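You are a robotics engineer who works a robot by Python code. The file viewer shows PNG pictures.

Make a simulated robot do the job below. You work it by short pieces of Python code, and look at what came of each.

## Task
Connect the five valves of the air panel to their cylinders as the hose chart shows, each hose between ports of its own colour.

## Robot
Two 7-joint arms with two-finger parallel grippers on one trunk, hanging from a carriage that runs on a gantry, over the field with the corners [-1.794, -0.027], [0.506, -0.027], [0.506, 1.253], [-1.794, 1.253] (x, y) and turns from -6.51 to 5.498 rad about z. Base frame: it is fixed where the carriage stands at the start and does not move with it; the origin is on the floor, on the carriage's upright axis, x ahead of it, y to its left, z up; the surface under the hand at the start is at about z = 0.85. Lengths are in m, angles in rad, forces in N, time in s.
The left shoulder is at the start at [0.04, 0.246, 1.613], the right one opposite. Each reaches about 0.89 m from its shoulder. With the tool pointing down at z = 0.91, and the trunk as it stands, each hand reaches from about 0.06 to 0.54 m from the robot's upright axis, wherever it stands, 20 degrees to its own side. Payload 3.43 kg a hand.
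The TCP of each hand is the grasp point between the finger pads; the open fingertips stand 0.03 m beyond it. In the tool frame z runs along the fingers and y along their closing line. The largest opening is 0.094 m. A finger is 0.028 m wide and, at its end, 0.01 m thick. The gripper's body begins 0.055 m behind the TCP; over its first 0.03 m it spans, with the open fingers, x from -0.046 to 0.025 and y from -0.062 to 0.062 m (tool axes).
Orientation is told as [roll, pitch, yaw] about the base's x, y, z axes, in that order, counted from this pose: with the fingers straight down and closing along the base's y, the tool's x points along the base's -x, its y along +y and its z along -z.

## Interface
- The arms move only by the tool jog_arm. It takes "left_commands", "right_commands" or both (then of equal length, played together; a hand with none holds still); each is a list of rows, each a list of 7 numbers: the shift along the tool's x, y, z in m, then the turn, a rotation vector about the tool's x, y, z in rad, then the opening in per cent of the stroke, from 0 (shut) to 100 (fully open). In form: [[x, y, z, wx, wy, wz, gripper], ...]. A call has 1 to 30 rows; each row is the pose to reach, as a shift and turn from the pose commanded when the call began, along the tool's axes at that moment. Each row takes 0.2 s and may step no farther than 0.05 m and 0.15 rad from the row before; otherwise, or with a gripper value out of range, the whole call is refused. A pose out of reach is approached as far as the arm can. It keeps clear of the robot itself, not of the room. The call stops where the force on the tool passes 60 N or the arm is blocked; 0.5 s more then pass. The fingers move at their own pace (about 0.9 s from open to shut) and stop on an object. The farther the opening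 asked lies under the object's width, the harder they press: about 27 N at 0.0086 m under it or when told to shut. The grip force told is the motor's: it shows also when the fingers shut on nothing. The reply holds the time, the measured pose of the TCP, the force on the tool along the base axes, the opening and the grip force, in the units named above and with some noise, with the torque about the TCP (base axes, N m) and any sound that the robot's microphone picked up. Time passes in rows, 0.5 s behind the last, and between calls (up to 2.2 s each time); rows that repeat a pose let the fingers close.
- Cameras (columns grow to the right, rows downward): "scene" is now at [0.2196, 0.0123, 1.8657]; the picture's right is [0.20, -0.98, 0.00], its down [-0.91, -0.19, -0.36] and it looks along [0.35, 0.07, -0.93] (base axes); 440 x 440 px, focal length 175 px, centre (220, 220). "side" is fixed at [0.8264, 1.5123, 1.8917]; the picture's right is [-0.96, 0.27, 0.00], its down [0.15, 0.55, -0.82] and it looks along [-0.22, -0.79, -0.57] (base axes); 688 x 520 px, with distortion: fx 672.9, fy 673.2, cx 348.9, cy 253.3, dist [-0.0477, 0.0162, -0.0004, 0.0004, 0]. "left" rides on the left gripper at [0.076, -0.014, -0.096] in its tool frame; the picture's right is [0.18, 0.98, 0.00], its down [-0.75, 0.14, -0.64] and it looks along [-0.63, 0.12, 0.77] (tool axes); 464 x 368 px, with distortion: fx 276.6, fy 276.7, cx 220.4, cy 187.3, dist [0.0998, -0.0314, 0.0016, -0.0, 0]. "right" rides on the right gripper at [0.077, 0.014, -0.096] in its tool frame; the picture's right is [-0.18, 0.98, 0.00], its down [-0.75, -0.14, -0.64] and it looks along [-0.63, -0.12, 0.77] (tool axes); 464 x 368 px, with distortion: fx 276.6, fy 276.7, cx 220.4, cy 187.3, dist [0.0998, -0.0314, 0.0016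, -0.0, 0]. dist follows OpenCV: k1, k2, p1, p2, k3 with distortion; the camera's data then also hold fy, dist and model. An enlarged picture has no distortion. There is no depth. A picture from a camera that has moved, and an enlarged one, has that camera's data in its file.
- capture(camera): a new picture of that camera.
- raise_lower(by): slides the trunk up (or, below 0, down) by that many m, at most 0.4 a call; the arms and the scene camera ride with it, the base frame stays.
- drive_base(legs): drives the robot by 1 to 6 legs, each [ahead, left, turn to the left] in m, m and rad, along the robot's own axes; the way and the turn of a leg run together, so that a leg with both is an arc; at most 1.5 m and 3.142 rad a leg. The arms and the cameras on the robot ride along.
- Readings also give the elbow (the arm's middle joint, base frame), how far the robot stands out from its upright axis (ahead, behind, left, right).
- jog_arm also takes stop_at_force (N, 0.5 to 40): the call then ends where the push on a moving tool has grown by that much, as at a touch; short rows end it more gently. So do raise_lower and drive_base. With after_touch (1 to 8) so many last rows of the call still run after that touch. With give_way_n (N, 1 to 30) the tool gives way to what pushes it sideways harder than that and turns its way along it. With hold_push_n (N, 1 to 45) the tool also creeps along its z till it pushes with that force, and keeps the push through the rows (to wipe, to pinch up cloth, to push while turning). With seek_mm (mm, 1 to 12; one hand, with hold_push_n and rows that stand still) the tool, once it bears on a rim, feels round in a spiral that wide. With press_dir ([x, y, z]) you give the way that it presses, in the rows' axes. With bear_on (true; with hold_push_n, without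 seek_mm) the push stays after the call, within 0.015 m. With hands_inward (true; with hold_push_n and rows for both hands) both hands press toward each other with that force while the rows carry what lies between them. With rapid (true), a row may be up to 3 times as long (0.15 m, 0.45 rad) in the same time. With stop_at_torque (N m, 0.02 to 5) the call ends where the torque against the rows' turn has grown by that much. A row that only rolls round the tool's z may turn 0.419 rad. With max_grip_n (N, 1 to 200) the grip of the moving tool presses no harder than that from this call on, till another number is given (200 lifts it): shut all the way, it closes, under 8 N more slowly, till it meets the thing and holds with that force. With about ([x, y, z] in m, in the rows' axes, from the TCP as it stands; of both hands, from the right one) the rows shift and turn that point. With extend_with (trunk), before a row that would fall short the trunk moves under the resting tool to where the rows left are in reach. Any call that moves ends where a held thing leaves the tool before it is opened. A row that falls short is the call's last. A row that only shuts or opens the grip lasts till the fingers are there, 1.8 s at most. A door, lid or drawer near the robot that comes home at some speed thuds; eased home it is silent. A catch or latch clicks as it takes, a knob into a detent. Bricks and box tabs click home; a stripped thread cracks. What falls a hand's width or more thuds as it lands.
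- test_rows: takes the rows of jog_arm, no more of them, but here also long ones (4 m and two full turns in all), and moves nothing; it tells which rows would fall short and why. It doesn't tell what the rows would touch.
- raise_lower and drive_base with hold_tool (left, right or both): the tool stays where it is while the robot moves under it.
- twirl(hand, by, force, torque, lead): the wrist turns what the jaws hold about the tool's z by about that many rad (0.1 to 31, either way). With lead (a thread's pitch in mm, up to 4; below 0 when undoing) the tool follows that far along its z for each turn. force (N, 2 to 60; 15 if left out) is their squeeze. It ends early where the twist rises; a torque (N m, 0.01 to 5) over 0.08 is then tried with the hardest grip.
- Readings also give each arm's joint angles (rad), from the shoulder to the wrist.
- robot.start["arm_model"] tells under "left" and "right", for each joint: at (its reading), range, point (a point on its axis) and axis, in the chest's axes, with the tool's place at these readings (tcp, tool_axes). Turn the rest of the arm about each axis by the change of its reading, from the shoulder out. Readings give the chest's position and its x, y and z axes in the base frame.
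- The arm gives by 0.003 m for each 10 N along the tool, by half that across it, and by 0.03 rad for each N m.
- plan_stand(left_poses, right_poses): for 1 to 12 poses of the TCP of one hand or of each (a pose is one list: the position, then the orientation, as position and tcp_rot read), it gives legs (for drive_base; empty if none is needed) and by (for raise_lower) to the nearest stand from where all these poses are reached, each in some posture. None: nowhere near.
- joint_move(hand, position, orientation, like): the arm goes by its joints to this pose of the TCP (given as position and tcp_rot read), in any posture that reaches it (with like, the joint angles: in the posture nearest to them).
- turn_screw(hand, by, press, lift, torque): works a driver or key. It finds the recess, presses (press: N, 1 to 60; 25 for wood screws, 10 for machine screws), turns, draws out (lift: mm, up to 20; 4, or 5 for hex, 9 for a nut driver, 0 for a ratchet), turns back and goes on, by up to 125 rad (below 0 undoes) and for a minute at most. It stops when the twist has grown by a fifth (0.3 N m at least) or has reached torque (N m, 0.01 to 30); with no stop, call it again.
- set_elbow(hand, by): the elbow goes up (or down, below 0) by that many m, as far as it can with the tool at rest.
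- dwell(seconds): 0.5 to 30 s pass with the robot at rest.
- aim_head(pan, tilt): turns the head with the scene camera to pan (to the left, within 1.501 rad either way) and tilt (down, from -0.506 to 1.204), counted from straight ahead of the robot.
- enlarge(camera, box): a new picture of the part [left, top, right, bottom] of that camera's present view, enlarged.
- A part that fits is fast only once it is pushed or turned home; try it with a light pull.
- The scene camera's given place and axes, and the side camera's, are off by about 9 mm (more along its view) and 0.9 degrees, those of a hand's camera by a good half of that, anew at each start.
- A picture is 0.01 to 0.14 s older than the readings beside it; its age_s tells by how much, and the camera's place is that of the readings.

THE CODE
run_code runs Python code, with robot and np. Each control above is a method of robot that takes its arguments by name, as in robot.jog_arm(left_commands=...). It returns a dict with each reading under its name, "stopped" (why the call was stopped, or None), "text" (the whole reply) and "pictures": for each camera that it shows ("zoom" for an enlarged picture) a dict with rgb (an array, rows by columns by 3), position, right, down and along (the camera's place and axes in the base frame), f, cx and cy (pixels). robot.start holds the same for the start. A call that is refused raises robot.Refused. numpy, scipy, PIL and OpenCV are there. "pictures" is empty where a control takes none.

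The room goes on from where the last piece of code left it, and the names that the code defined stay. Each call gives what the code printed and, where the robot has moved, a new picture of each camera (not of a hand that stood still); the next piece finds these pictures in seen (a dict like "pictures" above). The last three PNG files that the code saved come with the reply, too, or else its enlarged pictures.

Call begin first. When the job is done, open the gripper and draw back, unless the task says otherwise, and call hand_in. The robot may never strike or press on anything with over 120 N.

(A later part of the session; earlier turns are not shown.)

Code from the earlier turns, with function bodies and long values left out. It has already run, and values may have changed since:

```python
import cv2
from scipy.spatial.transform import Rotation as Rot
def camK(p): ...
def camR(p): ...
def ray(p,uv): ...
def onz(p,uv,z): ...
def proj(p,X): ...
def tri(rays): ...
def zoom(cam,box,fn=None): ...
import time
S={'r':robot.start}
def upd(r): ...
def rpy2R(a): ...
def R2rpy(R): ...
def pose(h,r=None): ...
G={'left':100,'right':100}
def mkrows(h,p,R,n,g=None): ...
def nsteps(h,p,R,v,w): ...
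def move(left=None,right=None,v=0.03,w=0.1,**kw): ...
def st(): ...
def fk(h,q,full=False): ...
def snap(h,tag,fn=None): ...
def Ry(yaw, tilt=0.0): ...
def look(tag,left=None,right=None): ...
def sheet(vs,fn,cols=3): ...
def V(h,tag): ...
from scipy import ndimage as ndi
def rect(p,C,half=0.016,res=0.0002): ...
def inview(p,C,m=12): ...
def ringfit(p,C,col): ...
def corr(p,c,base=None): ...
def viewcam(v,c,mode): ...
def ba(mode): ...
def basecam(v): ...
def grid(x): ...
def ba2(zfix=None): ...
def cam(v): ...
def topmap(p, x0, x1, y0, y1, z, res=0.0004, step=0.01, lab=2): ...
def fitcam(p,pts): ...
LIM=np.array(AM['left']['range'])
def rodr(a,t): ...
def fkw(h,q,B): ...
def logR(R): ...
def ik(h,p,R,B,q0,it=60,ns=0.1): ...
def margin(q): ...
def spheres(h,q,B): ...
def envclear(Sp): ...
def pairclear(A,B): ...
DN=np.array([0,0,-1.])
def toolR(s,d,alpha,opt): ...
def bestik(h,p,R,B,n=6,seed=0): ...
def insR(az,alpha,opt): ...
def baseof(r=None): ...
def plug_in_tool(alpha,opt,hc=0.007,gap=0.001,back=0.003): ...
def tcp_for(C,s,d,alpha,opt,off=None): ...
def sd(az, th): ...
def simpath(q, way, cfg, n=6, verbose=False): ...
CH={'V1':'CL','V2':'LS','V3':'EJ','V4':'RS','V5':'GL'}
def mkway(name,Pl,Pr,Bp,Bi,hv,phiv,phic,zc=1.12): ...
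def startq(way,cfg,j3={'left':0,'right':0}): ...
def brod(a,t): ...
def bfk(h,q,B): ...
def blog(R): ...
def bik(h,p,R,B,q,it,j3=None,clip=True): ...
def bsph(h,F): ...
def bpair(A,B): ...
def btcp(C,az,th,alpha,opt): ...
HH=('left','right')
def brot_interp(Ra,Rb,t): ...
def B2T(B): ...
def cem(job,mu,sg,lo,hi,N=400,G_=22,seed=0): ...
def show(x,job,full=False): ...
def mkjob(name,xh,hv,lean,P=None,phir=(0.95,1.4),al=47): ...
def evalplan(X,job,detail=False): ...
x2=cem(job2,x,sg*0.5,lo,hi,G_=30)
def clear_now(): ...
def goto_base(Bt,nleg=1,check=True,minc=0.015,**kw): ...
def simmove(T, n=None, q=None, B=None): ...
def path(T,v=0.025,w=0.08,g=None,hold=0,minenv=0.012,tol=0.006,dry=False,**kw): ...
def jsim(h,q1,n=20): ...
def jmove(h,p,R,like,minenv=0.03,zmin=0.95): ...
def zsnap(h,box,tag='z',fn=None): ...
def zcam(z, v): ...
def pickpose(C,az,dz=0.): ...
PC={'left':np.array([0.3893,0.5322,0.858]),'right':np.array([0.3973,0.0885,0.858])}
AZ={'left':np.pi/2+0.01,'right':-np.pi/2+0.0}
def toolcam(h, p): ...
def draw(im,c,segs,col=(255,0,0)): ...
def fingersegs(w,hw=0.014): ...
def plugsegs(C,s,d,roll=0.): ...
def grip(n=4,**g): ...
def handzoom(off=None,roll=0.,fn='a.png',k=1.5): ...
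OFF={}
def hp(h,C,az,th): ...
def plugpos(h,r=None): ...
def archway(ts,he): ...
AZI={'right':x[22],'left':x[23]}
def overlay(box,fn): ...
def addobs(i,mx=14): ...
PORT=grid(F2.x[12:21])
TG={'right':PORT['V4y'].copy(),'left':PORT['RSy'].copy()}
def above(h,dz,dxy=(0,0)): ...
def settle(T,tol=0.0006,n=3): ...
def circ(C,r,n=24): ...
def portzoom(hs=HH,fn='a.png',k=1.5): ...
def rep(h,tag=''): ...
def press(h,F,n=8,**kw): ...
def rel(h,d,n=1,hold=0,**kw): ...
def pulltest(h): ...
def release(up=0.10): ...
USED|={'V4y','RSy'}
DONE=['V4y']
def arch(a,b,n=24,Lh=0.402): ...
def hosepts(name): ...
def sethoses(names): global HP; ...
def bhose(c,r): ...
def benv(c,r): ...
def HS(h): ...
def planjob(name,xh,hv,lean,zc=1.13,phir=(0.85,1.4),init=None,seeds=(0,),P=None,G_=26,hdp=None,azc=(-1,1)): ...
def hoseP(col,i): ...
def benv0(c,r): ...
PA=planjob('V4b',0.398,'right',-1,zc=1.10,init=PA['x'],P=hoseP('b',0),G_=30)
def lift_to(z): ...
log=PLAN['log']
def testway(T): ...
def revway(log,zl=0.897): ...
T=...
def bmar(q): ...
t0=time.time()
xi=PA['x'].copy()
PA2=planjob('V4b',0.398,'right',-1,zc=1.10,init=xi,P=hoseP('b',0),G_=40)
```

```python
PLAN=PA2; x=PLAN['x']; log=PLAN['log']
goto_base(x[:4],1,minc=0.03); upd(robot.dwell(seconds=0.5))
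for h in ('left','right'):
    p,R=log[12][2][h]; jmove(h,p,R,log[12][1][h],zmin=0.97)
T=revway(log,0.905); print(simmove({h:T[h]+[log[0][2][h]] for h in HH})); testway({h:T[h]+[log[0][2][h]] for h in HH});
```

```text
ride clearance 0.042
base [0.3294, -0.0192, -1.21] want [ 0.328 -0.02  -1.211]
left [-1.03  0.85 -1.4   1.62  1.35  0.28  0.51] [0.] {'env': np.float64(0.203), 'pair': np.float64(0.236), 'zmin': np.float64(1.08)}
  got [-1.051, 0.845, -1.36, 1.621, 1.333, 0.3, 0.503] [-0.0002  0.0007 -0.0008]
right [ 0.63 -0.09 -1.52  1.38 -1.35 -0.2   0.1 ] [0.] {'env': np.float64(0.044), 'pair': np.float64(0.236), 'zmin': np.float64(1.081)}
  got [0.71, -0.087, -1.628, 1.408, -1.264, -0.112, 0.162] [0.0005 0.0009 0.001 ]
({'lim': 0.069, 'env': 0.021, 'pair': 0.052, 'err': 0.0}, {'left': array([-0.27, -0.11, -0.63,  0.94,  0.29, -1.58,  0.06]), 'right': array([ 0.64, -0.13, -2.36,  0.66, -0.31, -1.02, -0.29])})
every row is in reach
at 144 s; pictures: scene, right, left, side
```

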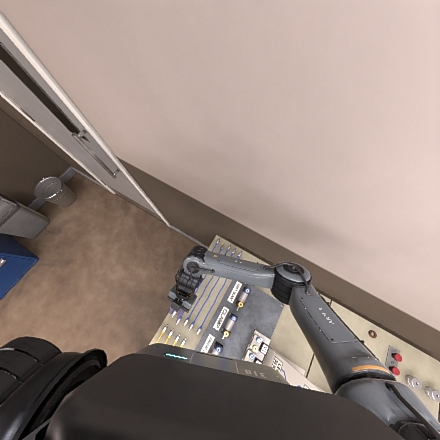

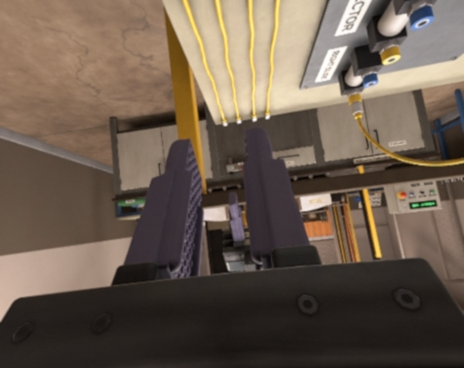

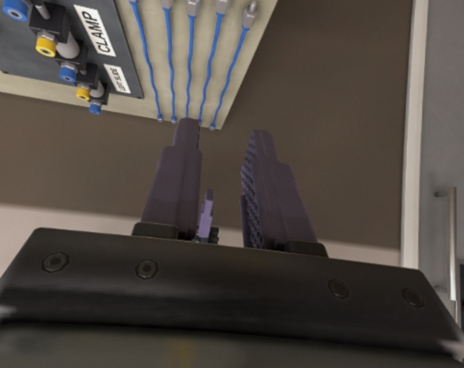

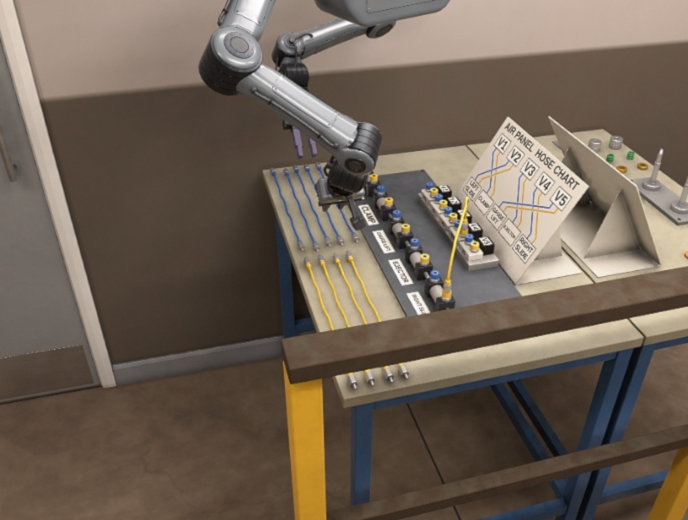

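```python
def findplug(h,C,az,col):
    v=snap(h,'pp'); z=zsnap(h,[150,105,290,250]); c=zcam(z,v)
    s=np.array([np.cos(az),np.sin(az),0]); l=np.array([-s[1],s[0],0]); res=0.0001
    ss=np.arange(-0.04,0.035,res); ll=np.arange(-0.018,0.018,res); Lg,Sg=np.meshgrid(ll,ss)
    W=C+Sg.reshape(-1,1)*s+Lg.reshape(-1,1)*l; uv=proj(c,W).reshape(Sg.shape+(2,)).astype(np.float32)
    im=cv2.remap(c['rgb'],uv[...,0],uv[...,1],cv2.INTER_CUBIC); hsv=cv2.cvtColor(im,cv2.COLOR_RGB2HSV)
    m=((hsv[...,0]>98)&(hsv[...,0]<118)&(hsv[...,1]>120)) if col=='b' else ((hsv[...,0]>12)&(hsv[...,0]<32)&(hsv[...,1]>135))
    m=ndi.binary_opening(m,np.ones((5,5))); lab,n=ndi.label(m); m=lab==(np.bincount(lab.ravel())[1:].argmax()+1)
    w=m.sum(1)*res; rows=np.where(w>0.0095)[0]
    rr=rows[(rows>rows[0]+15)&(rows<rows[0]+70)]
    lat=np.median([ll[m[i]].mean() for i in rr]); sc=ss[rows[0]]+0.0205
    Cn=C+sc*s+lat*l; print(h,'plug',Cn.round(4),'shift mm',round(sc*1000,1),round(lat*1000,1),'collar w',round(np.median(w[rr])*1000,1))
    k=1.5; out=cv2.resize(c['rgb'],None,fx=k,fy=k,interpolation=cv2.INTER_CUBIC); c2=dict(c); c2['f']*=k; c2['cx']=c['cx']*k+(k-1)/2; c2['cy']=c['cy']*k+(k-1)/2
    draw(out,c2,plugsegs(Cn,s,DN),(0,160,0))
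    return Cn,out
def locate(col):
    global PC,AZ
    P=PLAN['job']['P']; AZ={h:np.sign(P[h][1]-(P['left'][1]+P['right'][1])/2)*np.pi/2 for h in HH}; PC={}; ims=[]
    for h in HH:
        PC[h],im=findplug(h,P[h],AZ[h],col); ims.append(im)
    sheet(ims,'a.png',2)
path(revway(log,0.905),g={'left':42,'right':42},hold=2); st(); print(clear_now()); locate('b')
```

```text
left p [0.3979, -0.0013, 0.9061] rpy [-0.003, 0.822, -1.569] F [-0.2, 0.5, 0.7] w 0.0389 gf 0.0 q [-0.321, -0.066, -0.672, 1.096, 0.312, -1.669, 0.056]
right p [0.3988, -0.4138, 0.905] rpy [-0.005, 0.827, 1.57] F [-0.6, -0.4, 0.2] w 0.0389 gf 0.1 q [0.719, -0.051, -2.313, 0.869, -0.36, -1.124, -0.267]
base [0.3292, -0.0192, -1.21] chest [0.3287, -0.0172, 1.6121] t 152.7
({'left': 0.279, 'right': 0.036}, 0.051)
left plug [0.3976 0.0188 0.858 ] shift mm 5.3 0.4 collar w 11.4
right plug [ 0.4001 -0.4259  0.858 ] shift mm -5.1 0.1 collar w 11.3
at 153 s; pictures: scene, right, left, side, a.png
```

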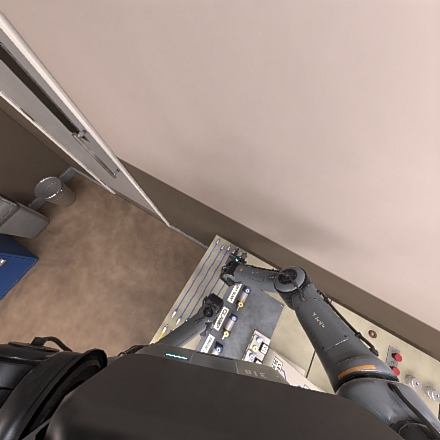

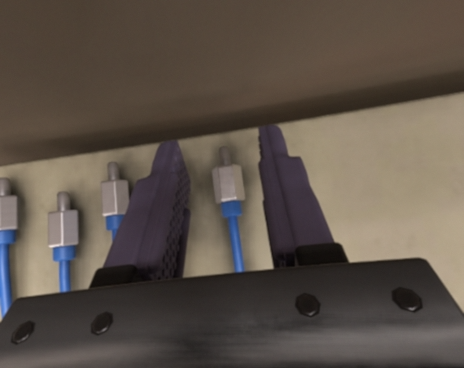

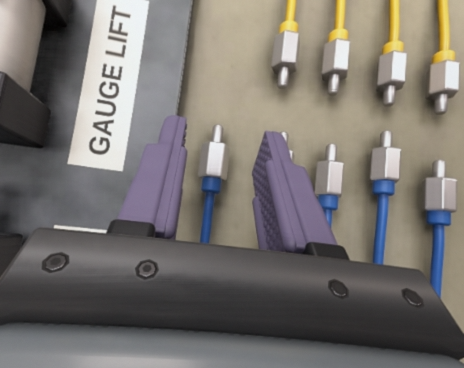

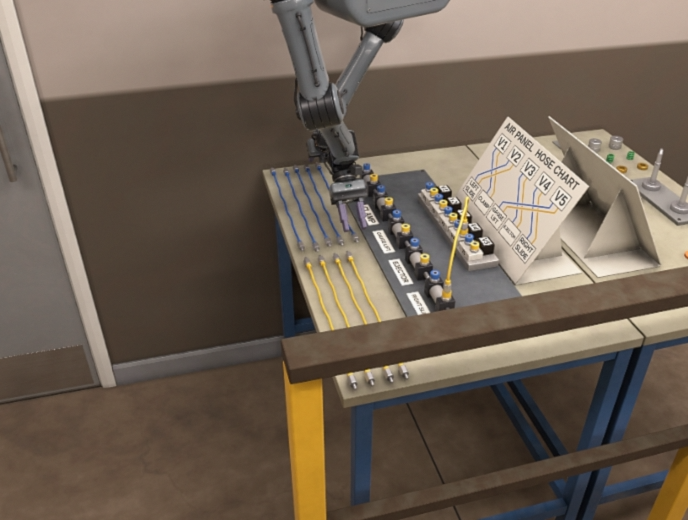

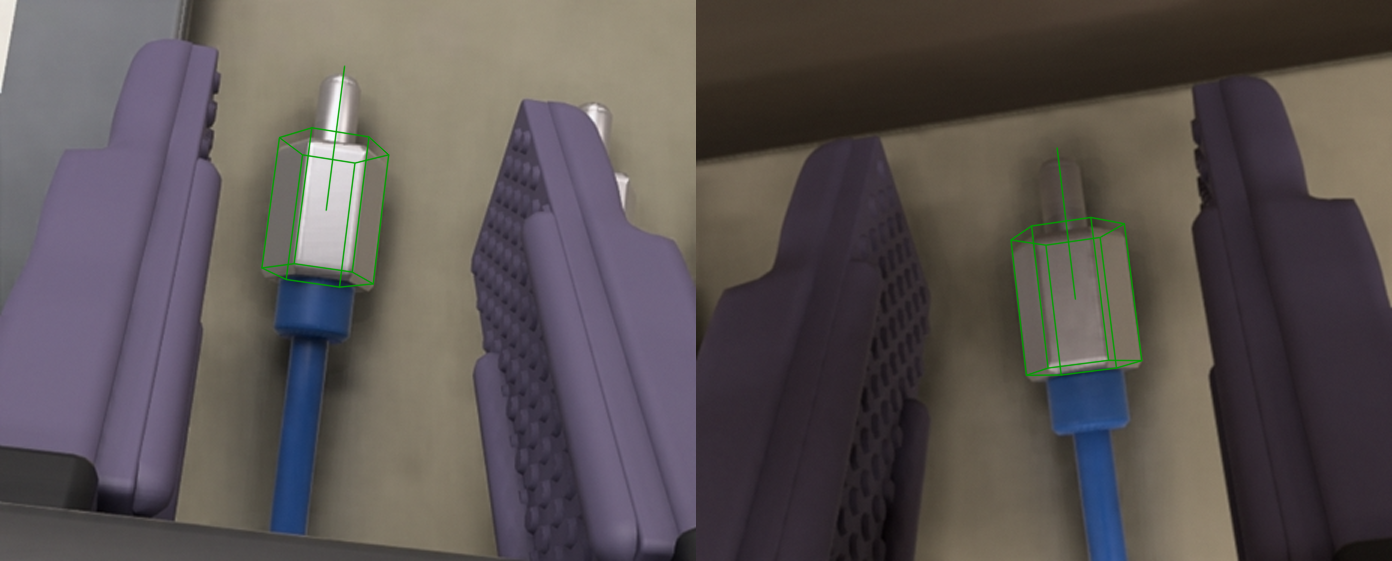

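```python
def grasp():
    global OFF
    for h in HH: PC[h]=PC[h]-0.0007*np.array([np.cos(AZ[h]),np.sin(AZ[h]),0])
    path({h:[pickpose(PC[h],AZ[h],0.017)] for h in HH},g={'left':31,'right':31},v=0.006,hold=2)
    r=path({h:[pickpose(PC[h],AZ[h],0.0005)] for h in HH},v=0.003,hold=1,stop_at_force=4)
    for k in range(2):
        bad={h:[pickpose(PC[h],AZ[h],0.0005)] for h in HH if pose(h)[0][2]>0.8824}
        if bad: path(bad,v=0.002,hold=1,stop_at_force=4)
    for h in HH: print(h,'pos err',((pose(h)[0]-pickpose(PC[h],AZ[h])[0])*1000).round(1),S['r'][h+'_contact_force'])
    assert all(pose(h)[0][2]<0.8835 for h in HH)
    grip(4,left=0,right=0); OFF={}
    for h in HH:
        p,R=pose(h); o=R.T@(PC[h]-p); o[1]=0; OFF[h]=o
    print('OFF',OFF,[S['r'][h+'_grip_width'] for h in HH],[S['r'][h+'_contact_force'] for h in HH])
    assert all(0.013<S['r'][h+'_grip_width']<0.019 for h in HH)
    handzoom(OFF)
grasp()
```

```text
left pos err [-0.1 -1.5  0.8] [-0.5, -0.1, 0.8]
right pos err [0.  0.1 0. ] [0.4, 0.0, 0.9]
OFF {'left': array([-0.0053,  0.    ,  0.0292]), 'right': array([-0.0057,  0.    ,  0.0275])} [0.0172, 0.0171] [[0.2, 0.7, 0.1], [0.0, 0.2, 0.0]]
at 158 s; pictures: scene, right, left, side, a.png
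```

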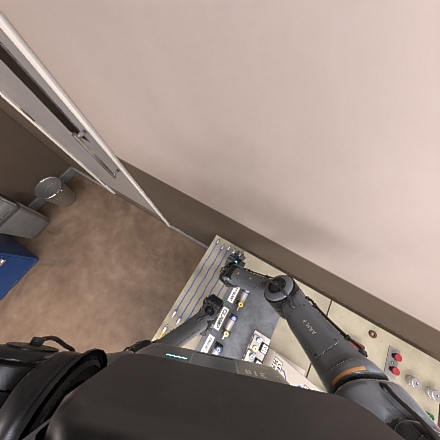

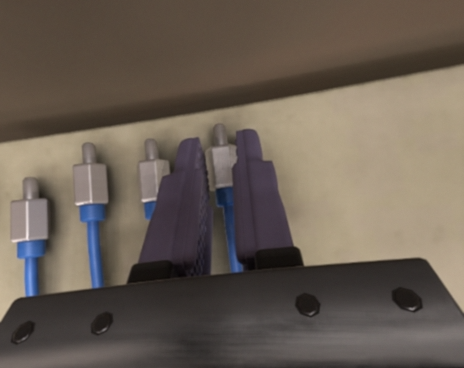

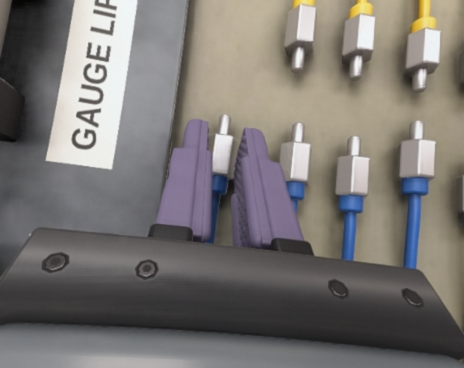

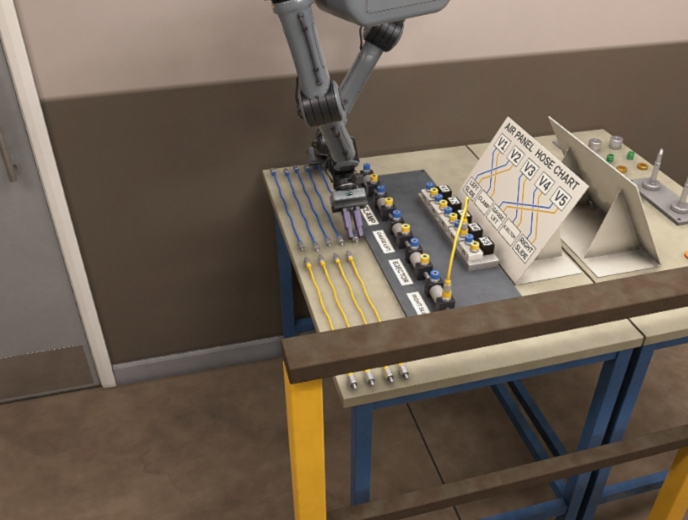

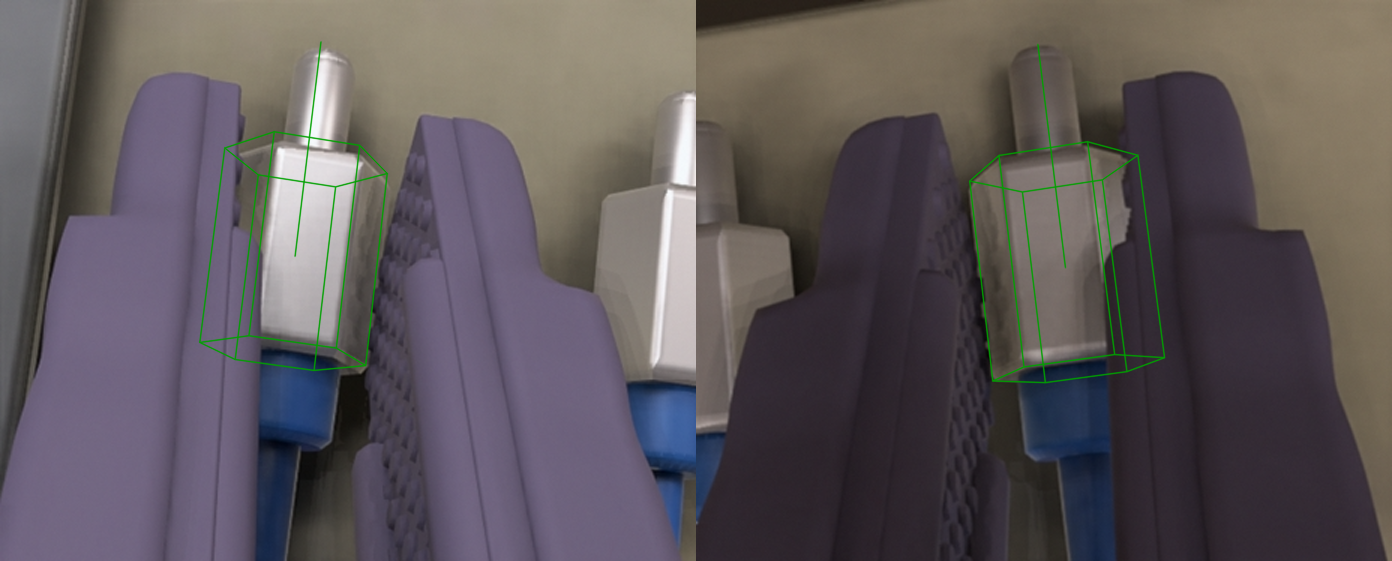

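```python
def makearch():
    job=PLAN['job']; name=job['name']; log=PLAN['log']
    he=max(np.linalg.norm(PORT[name]-PORT[CH[name[:2]]+name[2]])/2,0.09)
    T=archway(np.linspace(0,1,9),he)
    for h in HH: T[h]+=[log[i][2][h] for i in (10,11,12)]
    print(simmove(T)); t=testway(T); assert 'every row' in t
    path({h:T[h][:1] for h in HH},v=0.008)
    path({h:T[h][1:] for h in HH},v=0.018,w=0.07); st(); print(clear_now()); handzoom(OFF)
makearch()
```

```text
({'lim': 0.084, 'env': 0.03, 'pair': 0.046, 'err': 0.0}, {'left': array([-0.99,  0.86, -1.45,  1.62,  1.38,  0.26,  0.52]), 'right': array([ 0.67, -0.09, -1.57,  1.39, -1.31, -0.15,  0.13])})
every row is in reach
left p [0.5123, 0.2337, 1.116] rpy [-0.001, -0.751, -1.564] F [-0.7, -0.4, 0.0] w 0.0172 gf 27.3 q [-0.981, 0.85, -1.463, 1.613, 1.389, 0.257, 0.522]
right p [0.5125, -0.0584, 1.1176] rpy [-0.004, -0.751, 1.574] F [-0.1, -0.4, 0.2] w 0.0171 gf 27.0 q [0.728, -0.082, -1.651, 1.421, -1.239, -0.094, 0.173]
base [0.3292, -0.0192, -1.21] chest [0.3286, -0.0172, 1.6125] t 167.9
({'left': 0.203, 'right': 0.072}, 0.234)
at 168 s; pictures: scene, right, left, side, a.png
```

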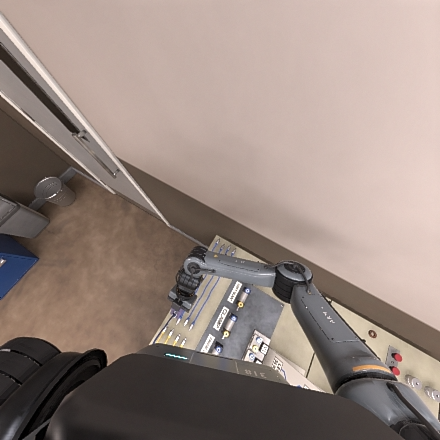

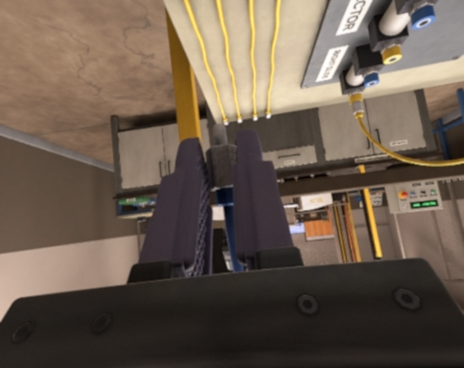

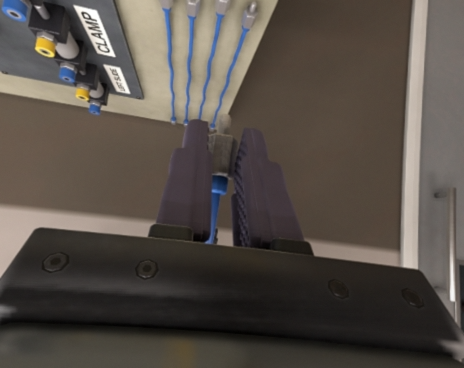

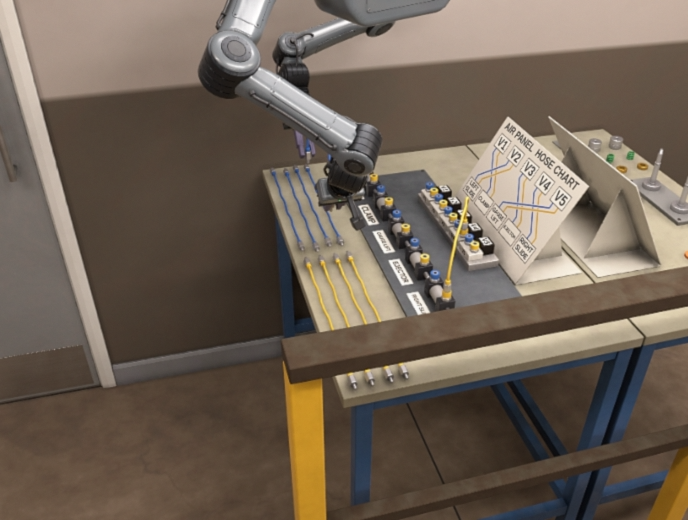

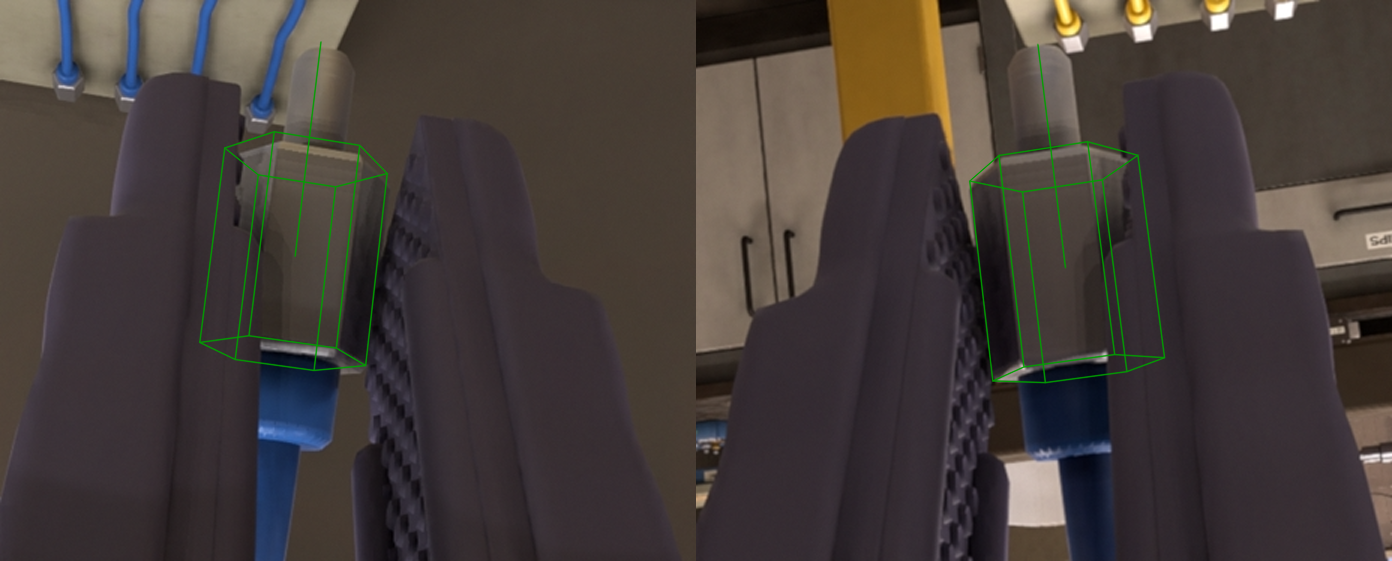

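```python
def trunk_to(z):
    d=z-baseof()[3]
    if abs(d)>0.006: upd(robot.raise_lower(by=float(d)))
def carry():
    global TG,AZI
    x=PLAN['x']; job=PLAN['job']; name=job['name']; hv=job['hv']; hc=[h for h in HH if h!=hv][0]
    TG={hv:PORT[name].copy(),hc:PORT[CH[name[:2]]+name[2]].copy()}; AZI={hv:x[22],hc:x[23]}
    if x[7]>baseof()[3]: trunk_to(x[7])
    b=np.array(S['r']['robot x, y, heading']); goto_base(x[4:8],int(abs(x[6]-b[2])/0.6)+1,minc=0.025); upd(robot.dwell(seconds=0.5))
    zc=np.mean([plugpos(h)[2] for h in HH])
    T={h:[hp(h,np.r_[TG[h][:2],zc],AZI[h],np.pi/2)] for h in HH}; print(simmove(T)); assert 'every row' in testway(T)
    path(T,v=0.018,w=0.06)
    if x[7]<baseof()[3]-0.006: trunk_to(x[7])
def lower(dz=0.030):
    T={h:[above(h,0.06),above(h,0.011)] for h in HH}; print(simmove(T)); assert 'every row' in testway(T)
    path({h:T[h][:1] for h in HH},v=0.012,hold=1)
    path({h:[above(h,dz)] for h in HH},v=0.006,hold=2)
    for h in HH: rep(h)
    print(clear_now()); portzoom()
carry(); lower()
```

```text
ride clearance 0.055
base [0.0872, 0.0812, -1.237] want [ 0.087  0.074 -1.238]
({'lim': 0.11, 'env': 0.056, 'pair': 0.222, 'err': 0.0}, {'left': array([-0.73,  1.21, -1.64,  1.8 ,  0.93,  0.34,  0.05]), 'right': array([ 0.39,  0.53, -1.7 ,  2.07, -0.75, -0.56,  0.27])})
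every row is in reach
({'lim': 0.421, 'env': 0.03, 'pair': 0.235, 'err': 0.0}, {'left': array([-0.61,  0.83, -1.49,  1.17,  0.77,  0.47,  0.28]), 'right': array([ 0.29,  0.38, -1.76,  1.47, -0.52, -0.26, -0.09])})
every row is in reach
 left plug-port mm [-0.8 -0.2 29.4] F [0.1, 0.8, -0.2] T [0.02, -0.03, -0.01] w 0.0172 []
 right plug-port mm [-0.2  0.7 30.8] F [-0.1, 0.3, 0.8] T [0.02, 0.0, -0.03] w 0.0171 []
({'left': 0.036, 'right': 0.039}, 0.234)
at 178 s; pictures: scene, right, left, side, a.png
```

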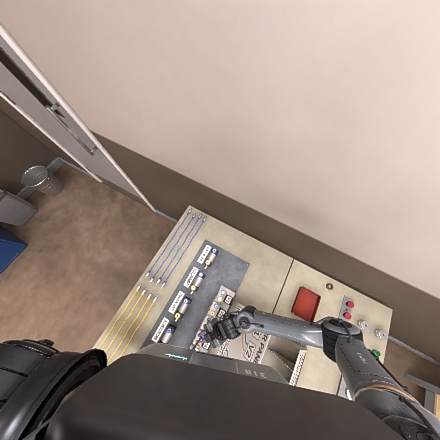

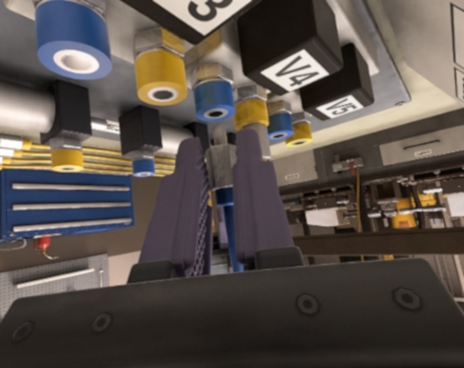

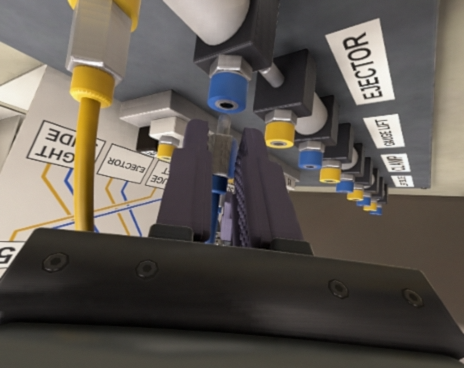

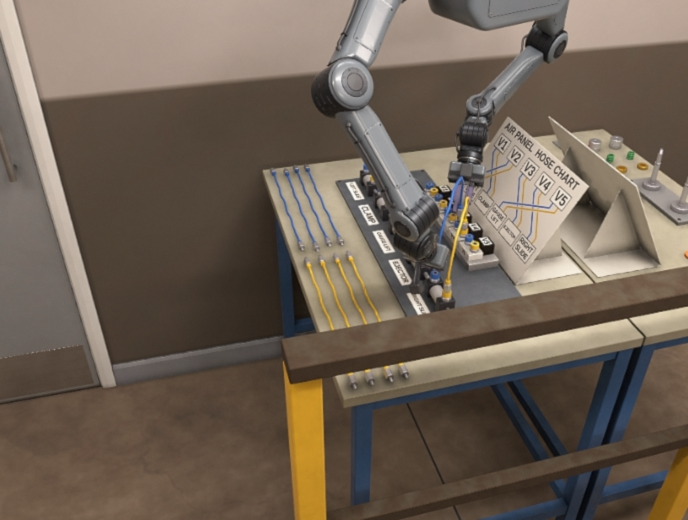

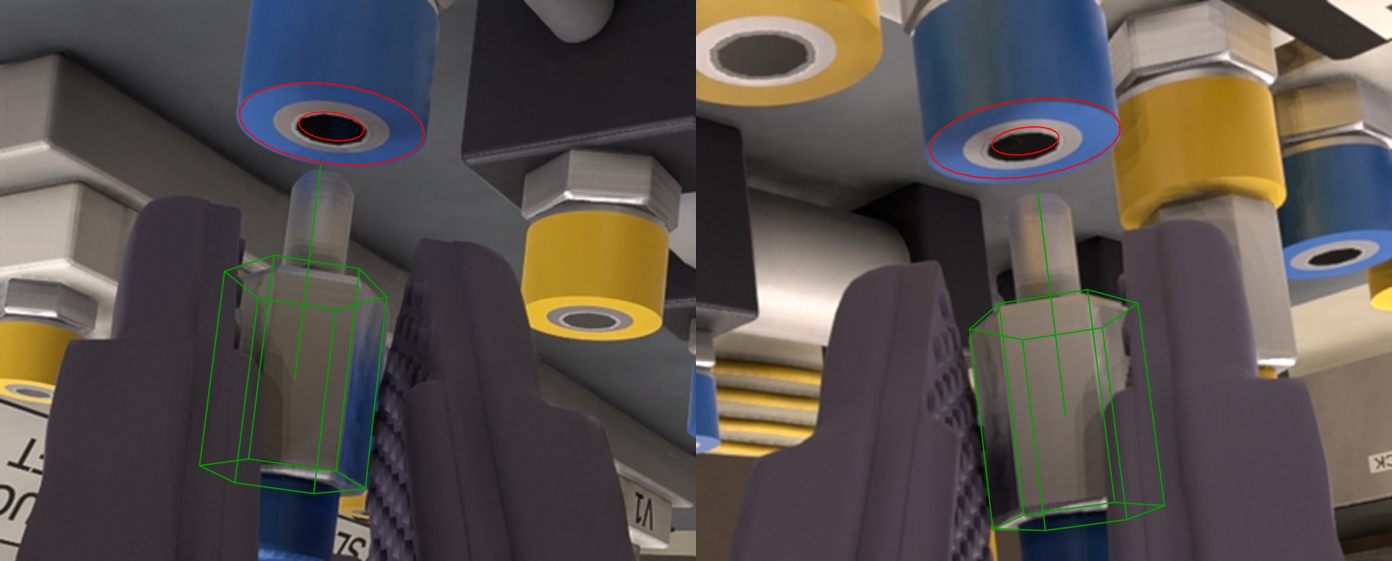

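```python
def insert(h,dxy=(0,0)):
    r=path({h:[above(h,0.008,dxy)]},v=0.001,stop_at_force=7); rep(h,'enter')
    dz=(plugpos(h)-TG[h])[2]
    if dz>0.0195: print('NOT ENTERED'); return False
    r=press(h,18); snapd='snap' in r['text']
    if not snapd: print('NO SNAP'); return False
    ok=pulltest(h); print(h,'holds',ok); return ok
def both():
    hv=PLAN['job']['hv']; ok=insert(hv) and insert([h for h in HH if h!=hv][0]); portzoom(); return ok
ok=both()
```

```text
STOPPED: stopped in row 18 (right hand): the force on the tool changed by as much as was asked; the commanded pose now lies on the row's line, as far along as the tool got
enter right plug-port mm [ 0.3  0.7 17.8] F [0.1, 0.5, 0.9] T [0.01, 0.0, -0.02] w 0.0171 []
press right plug-port mm [ 0.2  0.8 10.2] F [-4.7, 0.0, 17.3] T [0.25, -0.01, 0.08] w 0.0171 ['heard: snap']
    ['heard: snap']
pull right plug-port mm [ 0.2  1.2 10.4] F [0.8, 1.4, -8.1] T [-0.04, 0.08, 0.0] w 0.0171 []
relax right plug-port mm [ 0.1  1.1 10.4] F [1.7, 2.7, -1.2] T [0.04, 0.0, 0.03] w 0.0171 []
right holds True
STOPPED: stopped in row 17 (left hand): the force on the tool changed by as much as was asked; the commanded pose now lies on the row's line, as far along as the tool got
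enter left plug-port mm [ 0.3 -1.5 16. ] F [0.1, 1.0, -0.2] T [0.03, -0.05, 0.03] w 0.0172 []
press left plug-port mm [-0.   0.1 11.6] F [2.4, -3.8, 14.0] T [-0.32, 0.2, 0.09] w 0.0172 ['heard: snap']
    ['heard: snap']
pull left plug-port mm [-0.8 -0.1 12.1] F [0.5, 0.8, -4.9] T [0.08, -0.08, 0.01] w 0.0172 []
relax left plug-port mm [-0.7 -0.3 12.2] F [0.6, 0.7, -1.2] T [0.03, -0.03, 0.01] w 0.0172 []
left holds True
at 195 s; pictures: scene, right, left, side, a.png
```

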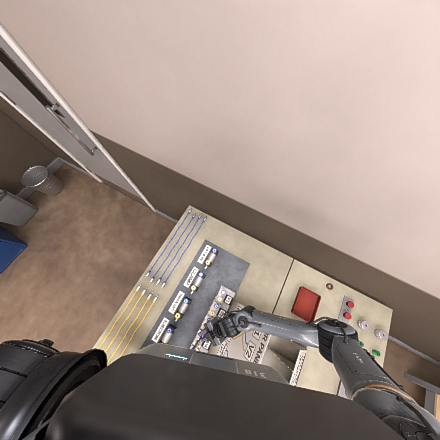

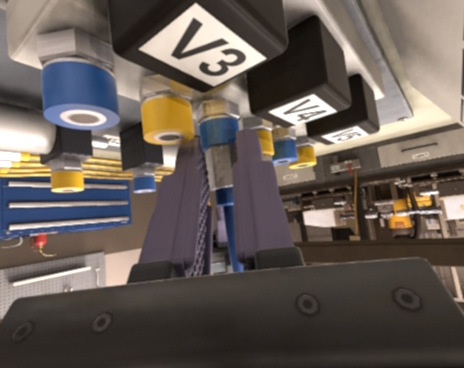

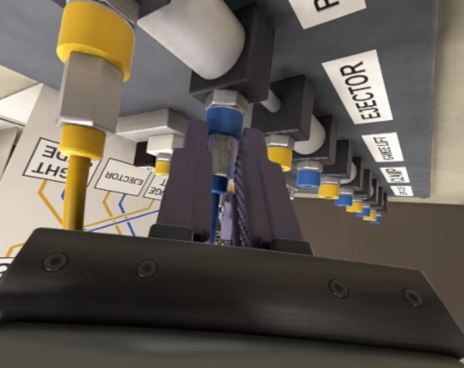

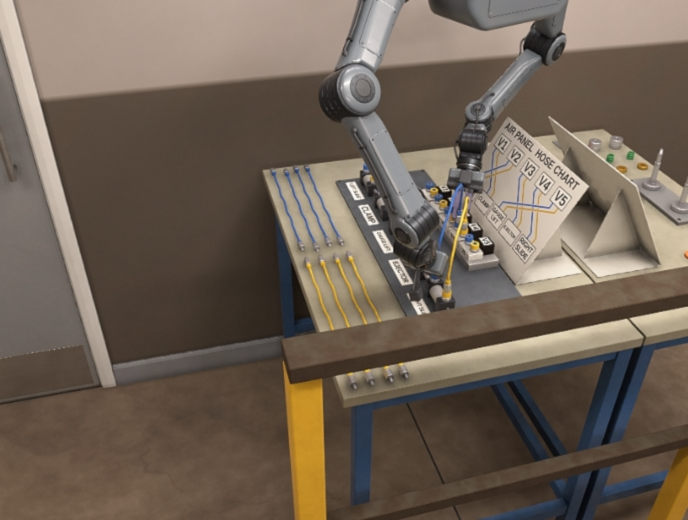

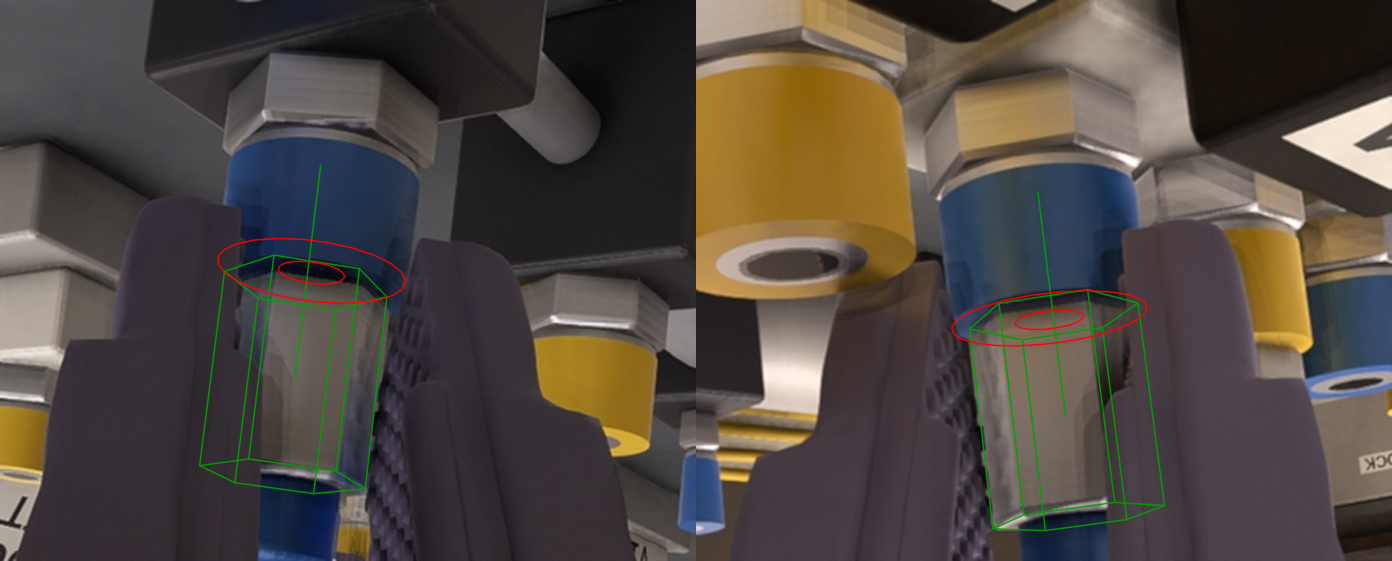

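```python
def finish():
    name=PLAN['job']['name']; release(0.10); DONE.append(name); USED.update({name,CH[name[:2]]+name[2]}); sethoses(DONE); PLANS[name]=PLAN
    print(DONE,clear_now())
PLANS={}
XY=np.array(x2); finish()
t0=time.time()
xi=XY.copy(); xi[0]+=0.04; xi[5]-=0.1
PN=planjob('V3y',0.435,'right',-1,zc=1.11,init=xi,P=hoseP('y',1),G_=32); print(time.time()-t0)
zoom('side',[380,140,540,320],'a.png');
```

```text
out left plug-port mm [18.5 21.4 38.8] F [-1.1, 0.3, -0.7] T [-0.02, 0.0, 0.0] w 0.0259 []
out right plug-port mm [-13.9 -23.1  40.6] F [0.3, -0.2, 0.1] T [-0.02, 0.02, -0.02] w 0.0261 []
['V4y', 'V4b'] ({'left': 0.057, 'right': 0.071}, 0.286)
V3y right ['B', 'B'] {'lim': 0.266, 'env': 0.024, 'pair': 0.053, 'body': 0.13, 'err': 0.0, 'rate': 0.272, 'sc': 0.513} Bp [0.42 0.29 1.04 1.61] Bi [0.24 0.22 0.24 1.55] az [4.1  0.88] [0.   0.08 0.04]
    pick [ 0.49 -0.02 -2.3   0.99 -0.55 -1.43  0.1 ] [-0.49 -0.01 -0.86  1.    0.47 -1.43 -0.01] 0.03 0.053
    ins [ 0.54  0.5  -1.76  1.69 -0.84 -0.19 -0.03] [-0.75  0.65 -1.48  1.44  1.    0.19  0.2 ] 0.024 0.209
17.78158688545227
at 200 s; pictures: scene, right, left, side, a.png
```

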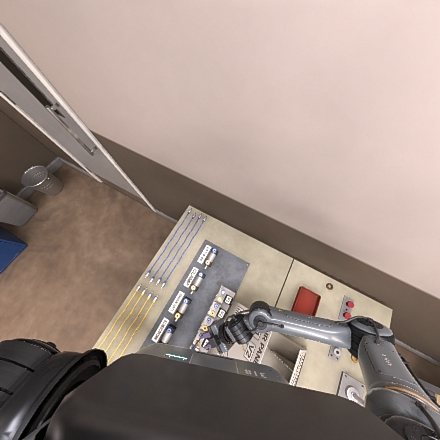

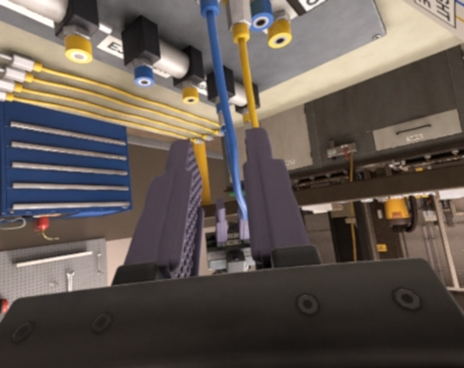

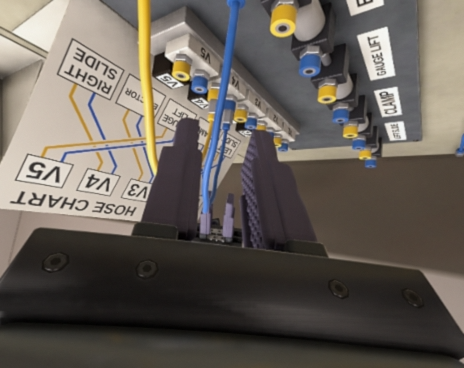

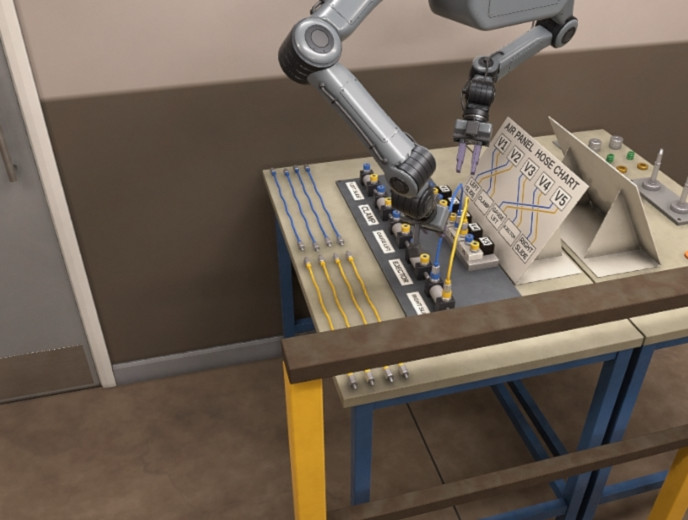

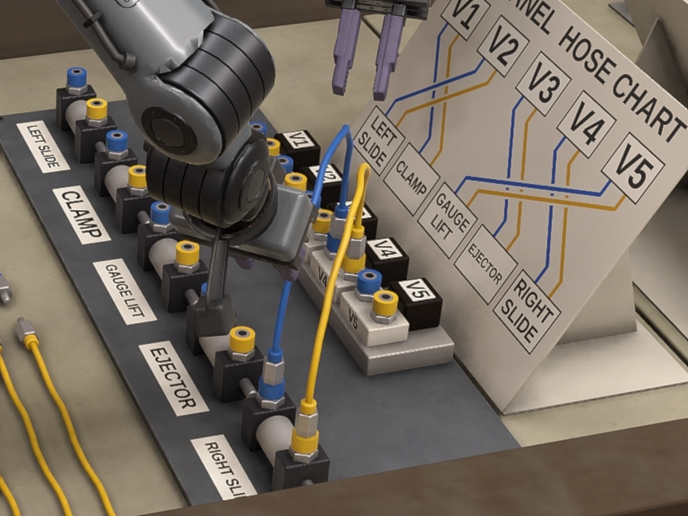

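```python
def detail(P):
    for l in P['log']:
        B=l[3][None]; o=[]
        for h in HH:
            sp=bsph(h,bfk(h,l[1][h][None],B)); o+=[benv0(*sp)[0],bhose(*sp)[0],bmar(l[1][h][None])[0]]
        if min(o[0],o[3])<0.035 or min(o[1],o[4])<0.012: print(l[0],np.array(o).round(3))
def transit(P,zl=1.16):
    global PLAN,log
    PLAN=P; x=P['x']; log=P['log']
    if x[3]>baseof()[3]: trunk_to(x[3])
    if min(pose(h)[0][2] for h in HH)<zl-0.01: lift_to(zl)
    b=np.array(S['r']['robot x, y, heading']); goto_base(x[:4],min(6,int(abs(x[2]-b[2])/0.5)+1),minc=0.03); upd(robot.dwell(seconds=0.5))
    if x[3]<baseof()[3]-0.006: trunk_to(x[3])
def posture():
    order=sorted(HH,key=lambda h:-jsim(h,log[12][1][h])['pair'])
    for h in order:
        p,R=log[12][2][h]; jmove(h,p,R,log[12][1][h],zmin=0.97)
def approach():
    T=revway(log,0.905); Tf={h:T[h]+[log[0][2][h]] for h in HH}; print(simmove(Tf)); assert 'every row' in testway(Tf)
    path(T,g={'left':42,'right':42},hold=2); print(clear_now()); locate(PLAN['job']['name'][2])
detail(PN); transit(PN); posture(); approach()
```

```text
pick [0.03  0.1   0.268 0.292 0.108 0.309]
arch [0.024 0.106 0.267 0.292 0.111 0.266]
ins [0.09  0.006 0.599 0.035 0.025 0.381]
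ins [ 0.081 -0.     0.628  0.024  0.025  0.401]
({'lim': 0.293, 'env': 0.067, 'pair': 0.285, 'err': 0.0}, {'left': array([-0.84,  1.3 , -1.62,  1.86,  1.  ,  0.4 ,  0.04]), 'right': array([ 0.45,  0.6 , -1.65,  2.22, -0.86, -0.55,  0.39])})
ride clearance 0.046
base [0.4135, 0.2813, 1.033] want [0.417 0.287 1.043]
right [-0.86  0.67 -1.52  1.87  1.18  0.08 -0.04] [0.] {'env': np.float64(0.108), 'pair': np.float64(0.191), 'zmin': np.float64(1.084)}
  got [-0.892, 0.661, -1.471, 1.862, 1.145, 0.101, -0.051] [ 0.0005  0.0005 -0.0013]
left [ 0.76  0.6  -1.67  1.99 -1.11 -0.1   0.17] [0.] {'env': np.float64(0.013), 'pair': np.float64(0.095), 'zmin': np.float64(1.038)}
Traceback (most recent call last):
  File "code64", line 22, in <module>
    detail(PN); transit(PN); posture(); approach()
                             ~~~~~~~^^
  File "code64", line 18, in posture
    p,R=log[12][2][h]; jmove(h,p,R,log[12][1][h],zmin=0.97)
                       ~~~~~^^^^^^^^^^^^^^^^^^^^^^^^^^^^^^^
  File "code28", line 11, in jmove
    assert e[0]<0.003 and o['env']>minenv and o['pair']>0.03 and o['zmin']>zmin
           ^^^^^^^^^^^^^^^^^^^^^^^^^^^^^^^^^^^^^^^^^^^^^^^^^^^^^^^^^^^^^^^^^^^^
AssertionError
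at 213 s; pictures: scene, right, left, side
```

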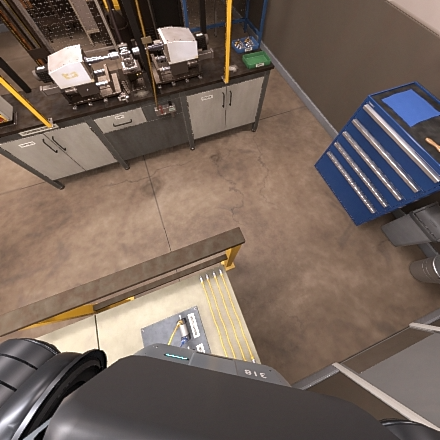

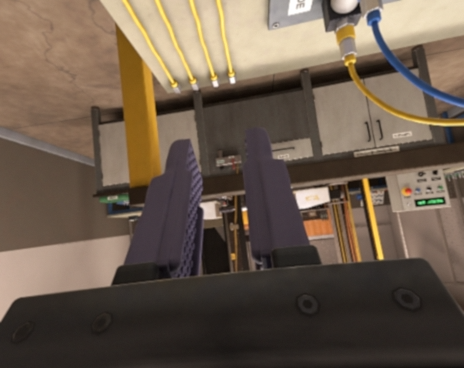

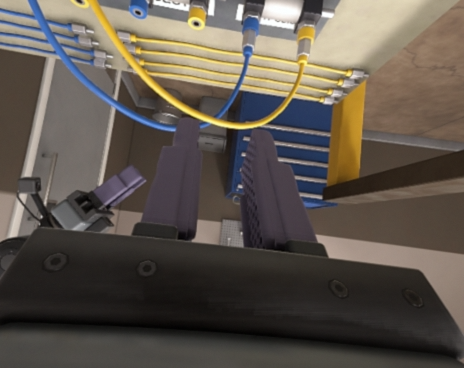

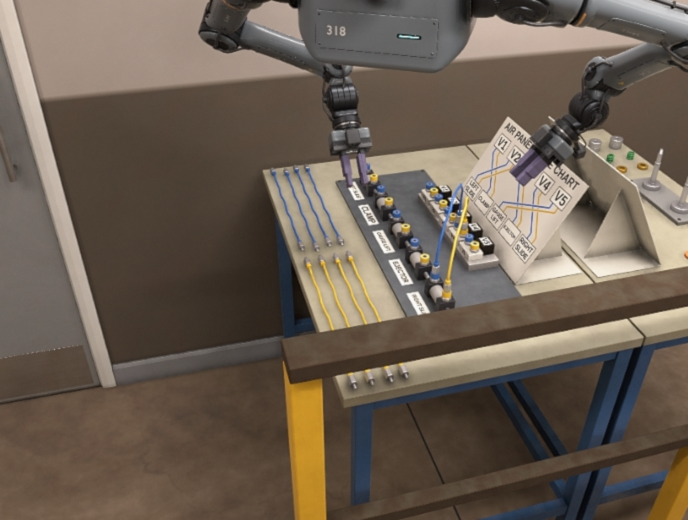

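```python
def toposture(h):
    p,R=log[12][2][h]; q=log[12][1][h]; o=jsim(h,q)
    if o['env']>0.035 and o['pair']>0.035 and o['zmin']>0.97: return jmove(h,p,R,q,zmin=0.97)
    p0,Ra=pose(h); T={h:[(np.r_[p[:2],max(p0[2],p[2])],R)]}; s=simmove(T); print(s)
    assert 'every row' in testway(T); path(T,minenv=0.03)
    jmove(h,p,R,q,zmin=0.97)
def posture():
    for h in sorted(HH,key=lambda h:-jsim(h,log[12][1][h])['pair']): toposture(h)
toposture('left'); approach()
```

```text
({'lim': 0.016, 'env': 0.056, 'pair': 0.197, 'err': 0.0}, {'left': array([ 0.48,  0.59, -1.25,  2.05, -1.45, -0.2 ,  0.19])})
every row is in reach
Traceback (most recent call last):
  File "code65", line 10, in <module>
    toposture('left'); approach()
    ~~~~~~~~~^^^^^^^^
  File "code65", line 6, in toposture
    assert 'every row' in testway(T); path(T,minenv=0.03)
                                      ~~~~^^^^^^^^^^^^^^^
  File "code26", line 20, in path
    assert o['err']<0.003 and o['env']>minenv and o['pair']>0.02 and o['lim']>0.03,(o,qe)
           ^^^^^^^^^^^^^^^^^^^^^^^^^^^^^^^^^^^^^^^^^^^^^^^^^^^^^^^^^^^^^^^^^^^^^^^
AssertionError: ({'lim': 0.016, 'env': 0.056, 'pair': 0.197, 'err': 0.0}, {'left': array([ 0.48,  0.59, -1.25,  2.05, -1.45, -0.2 ,  0.19])})
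at 213 s; pictures: scene, side
```

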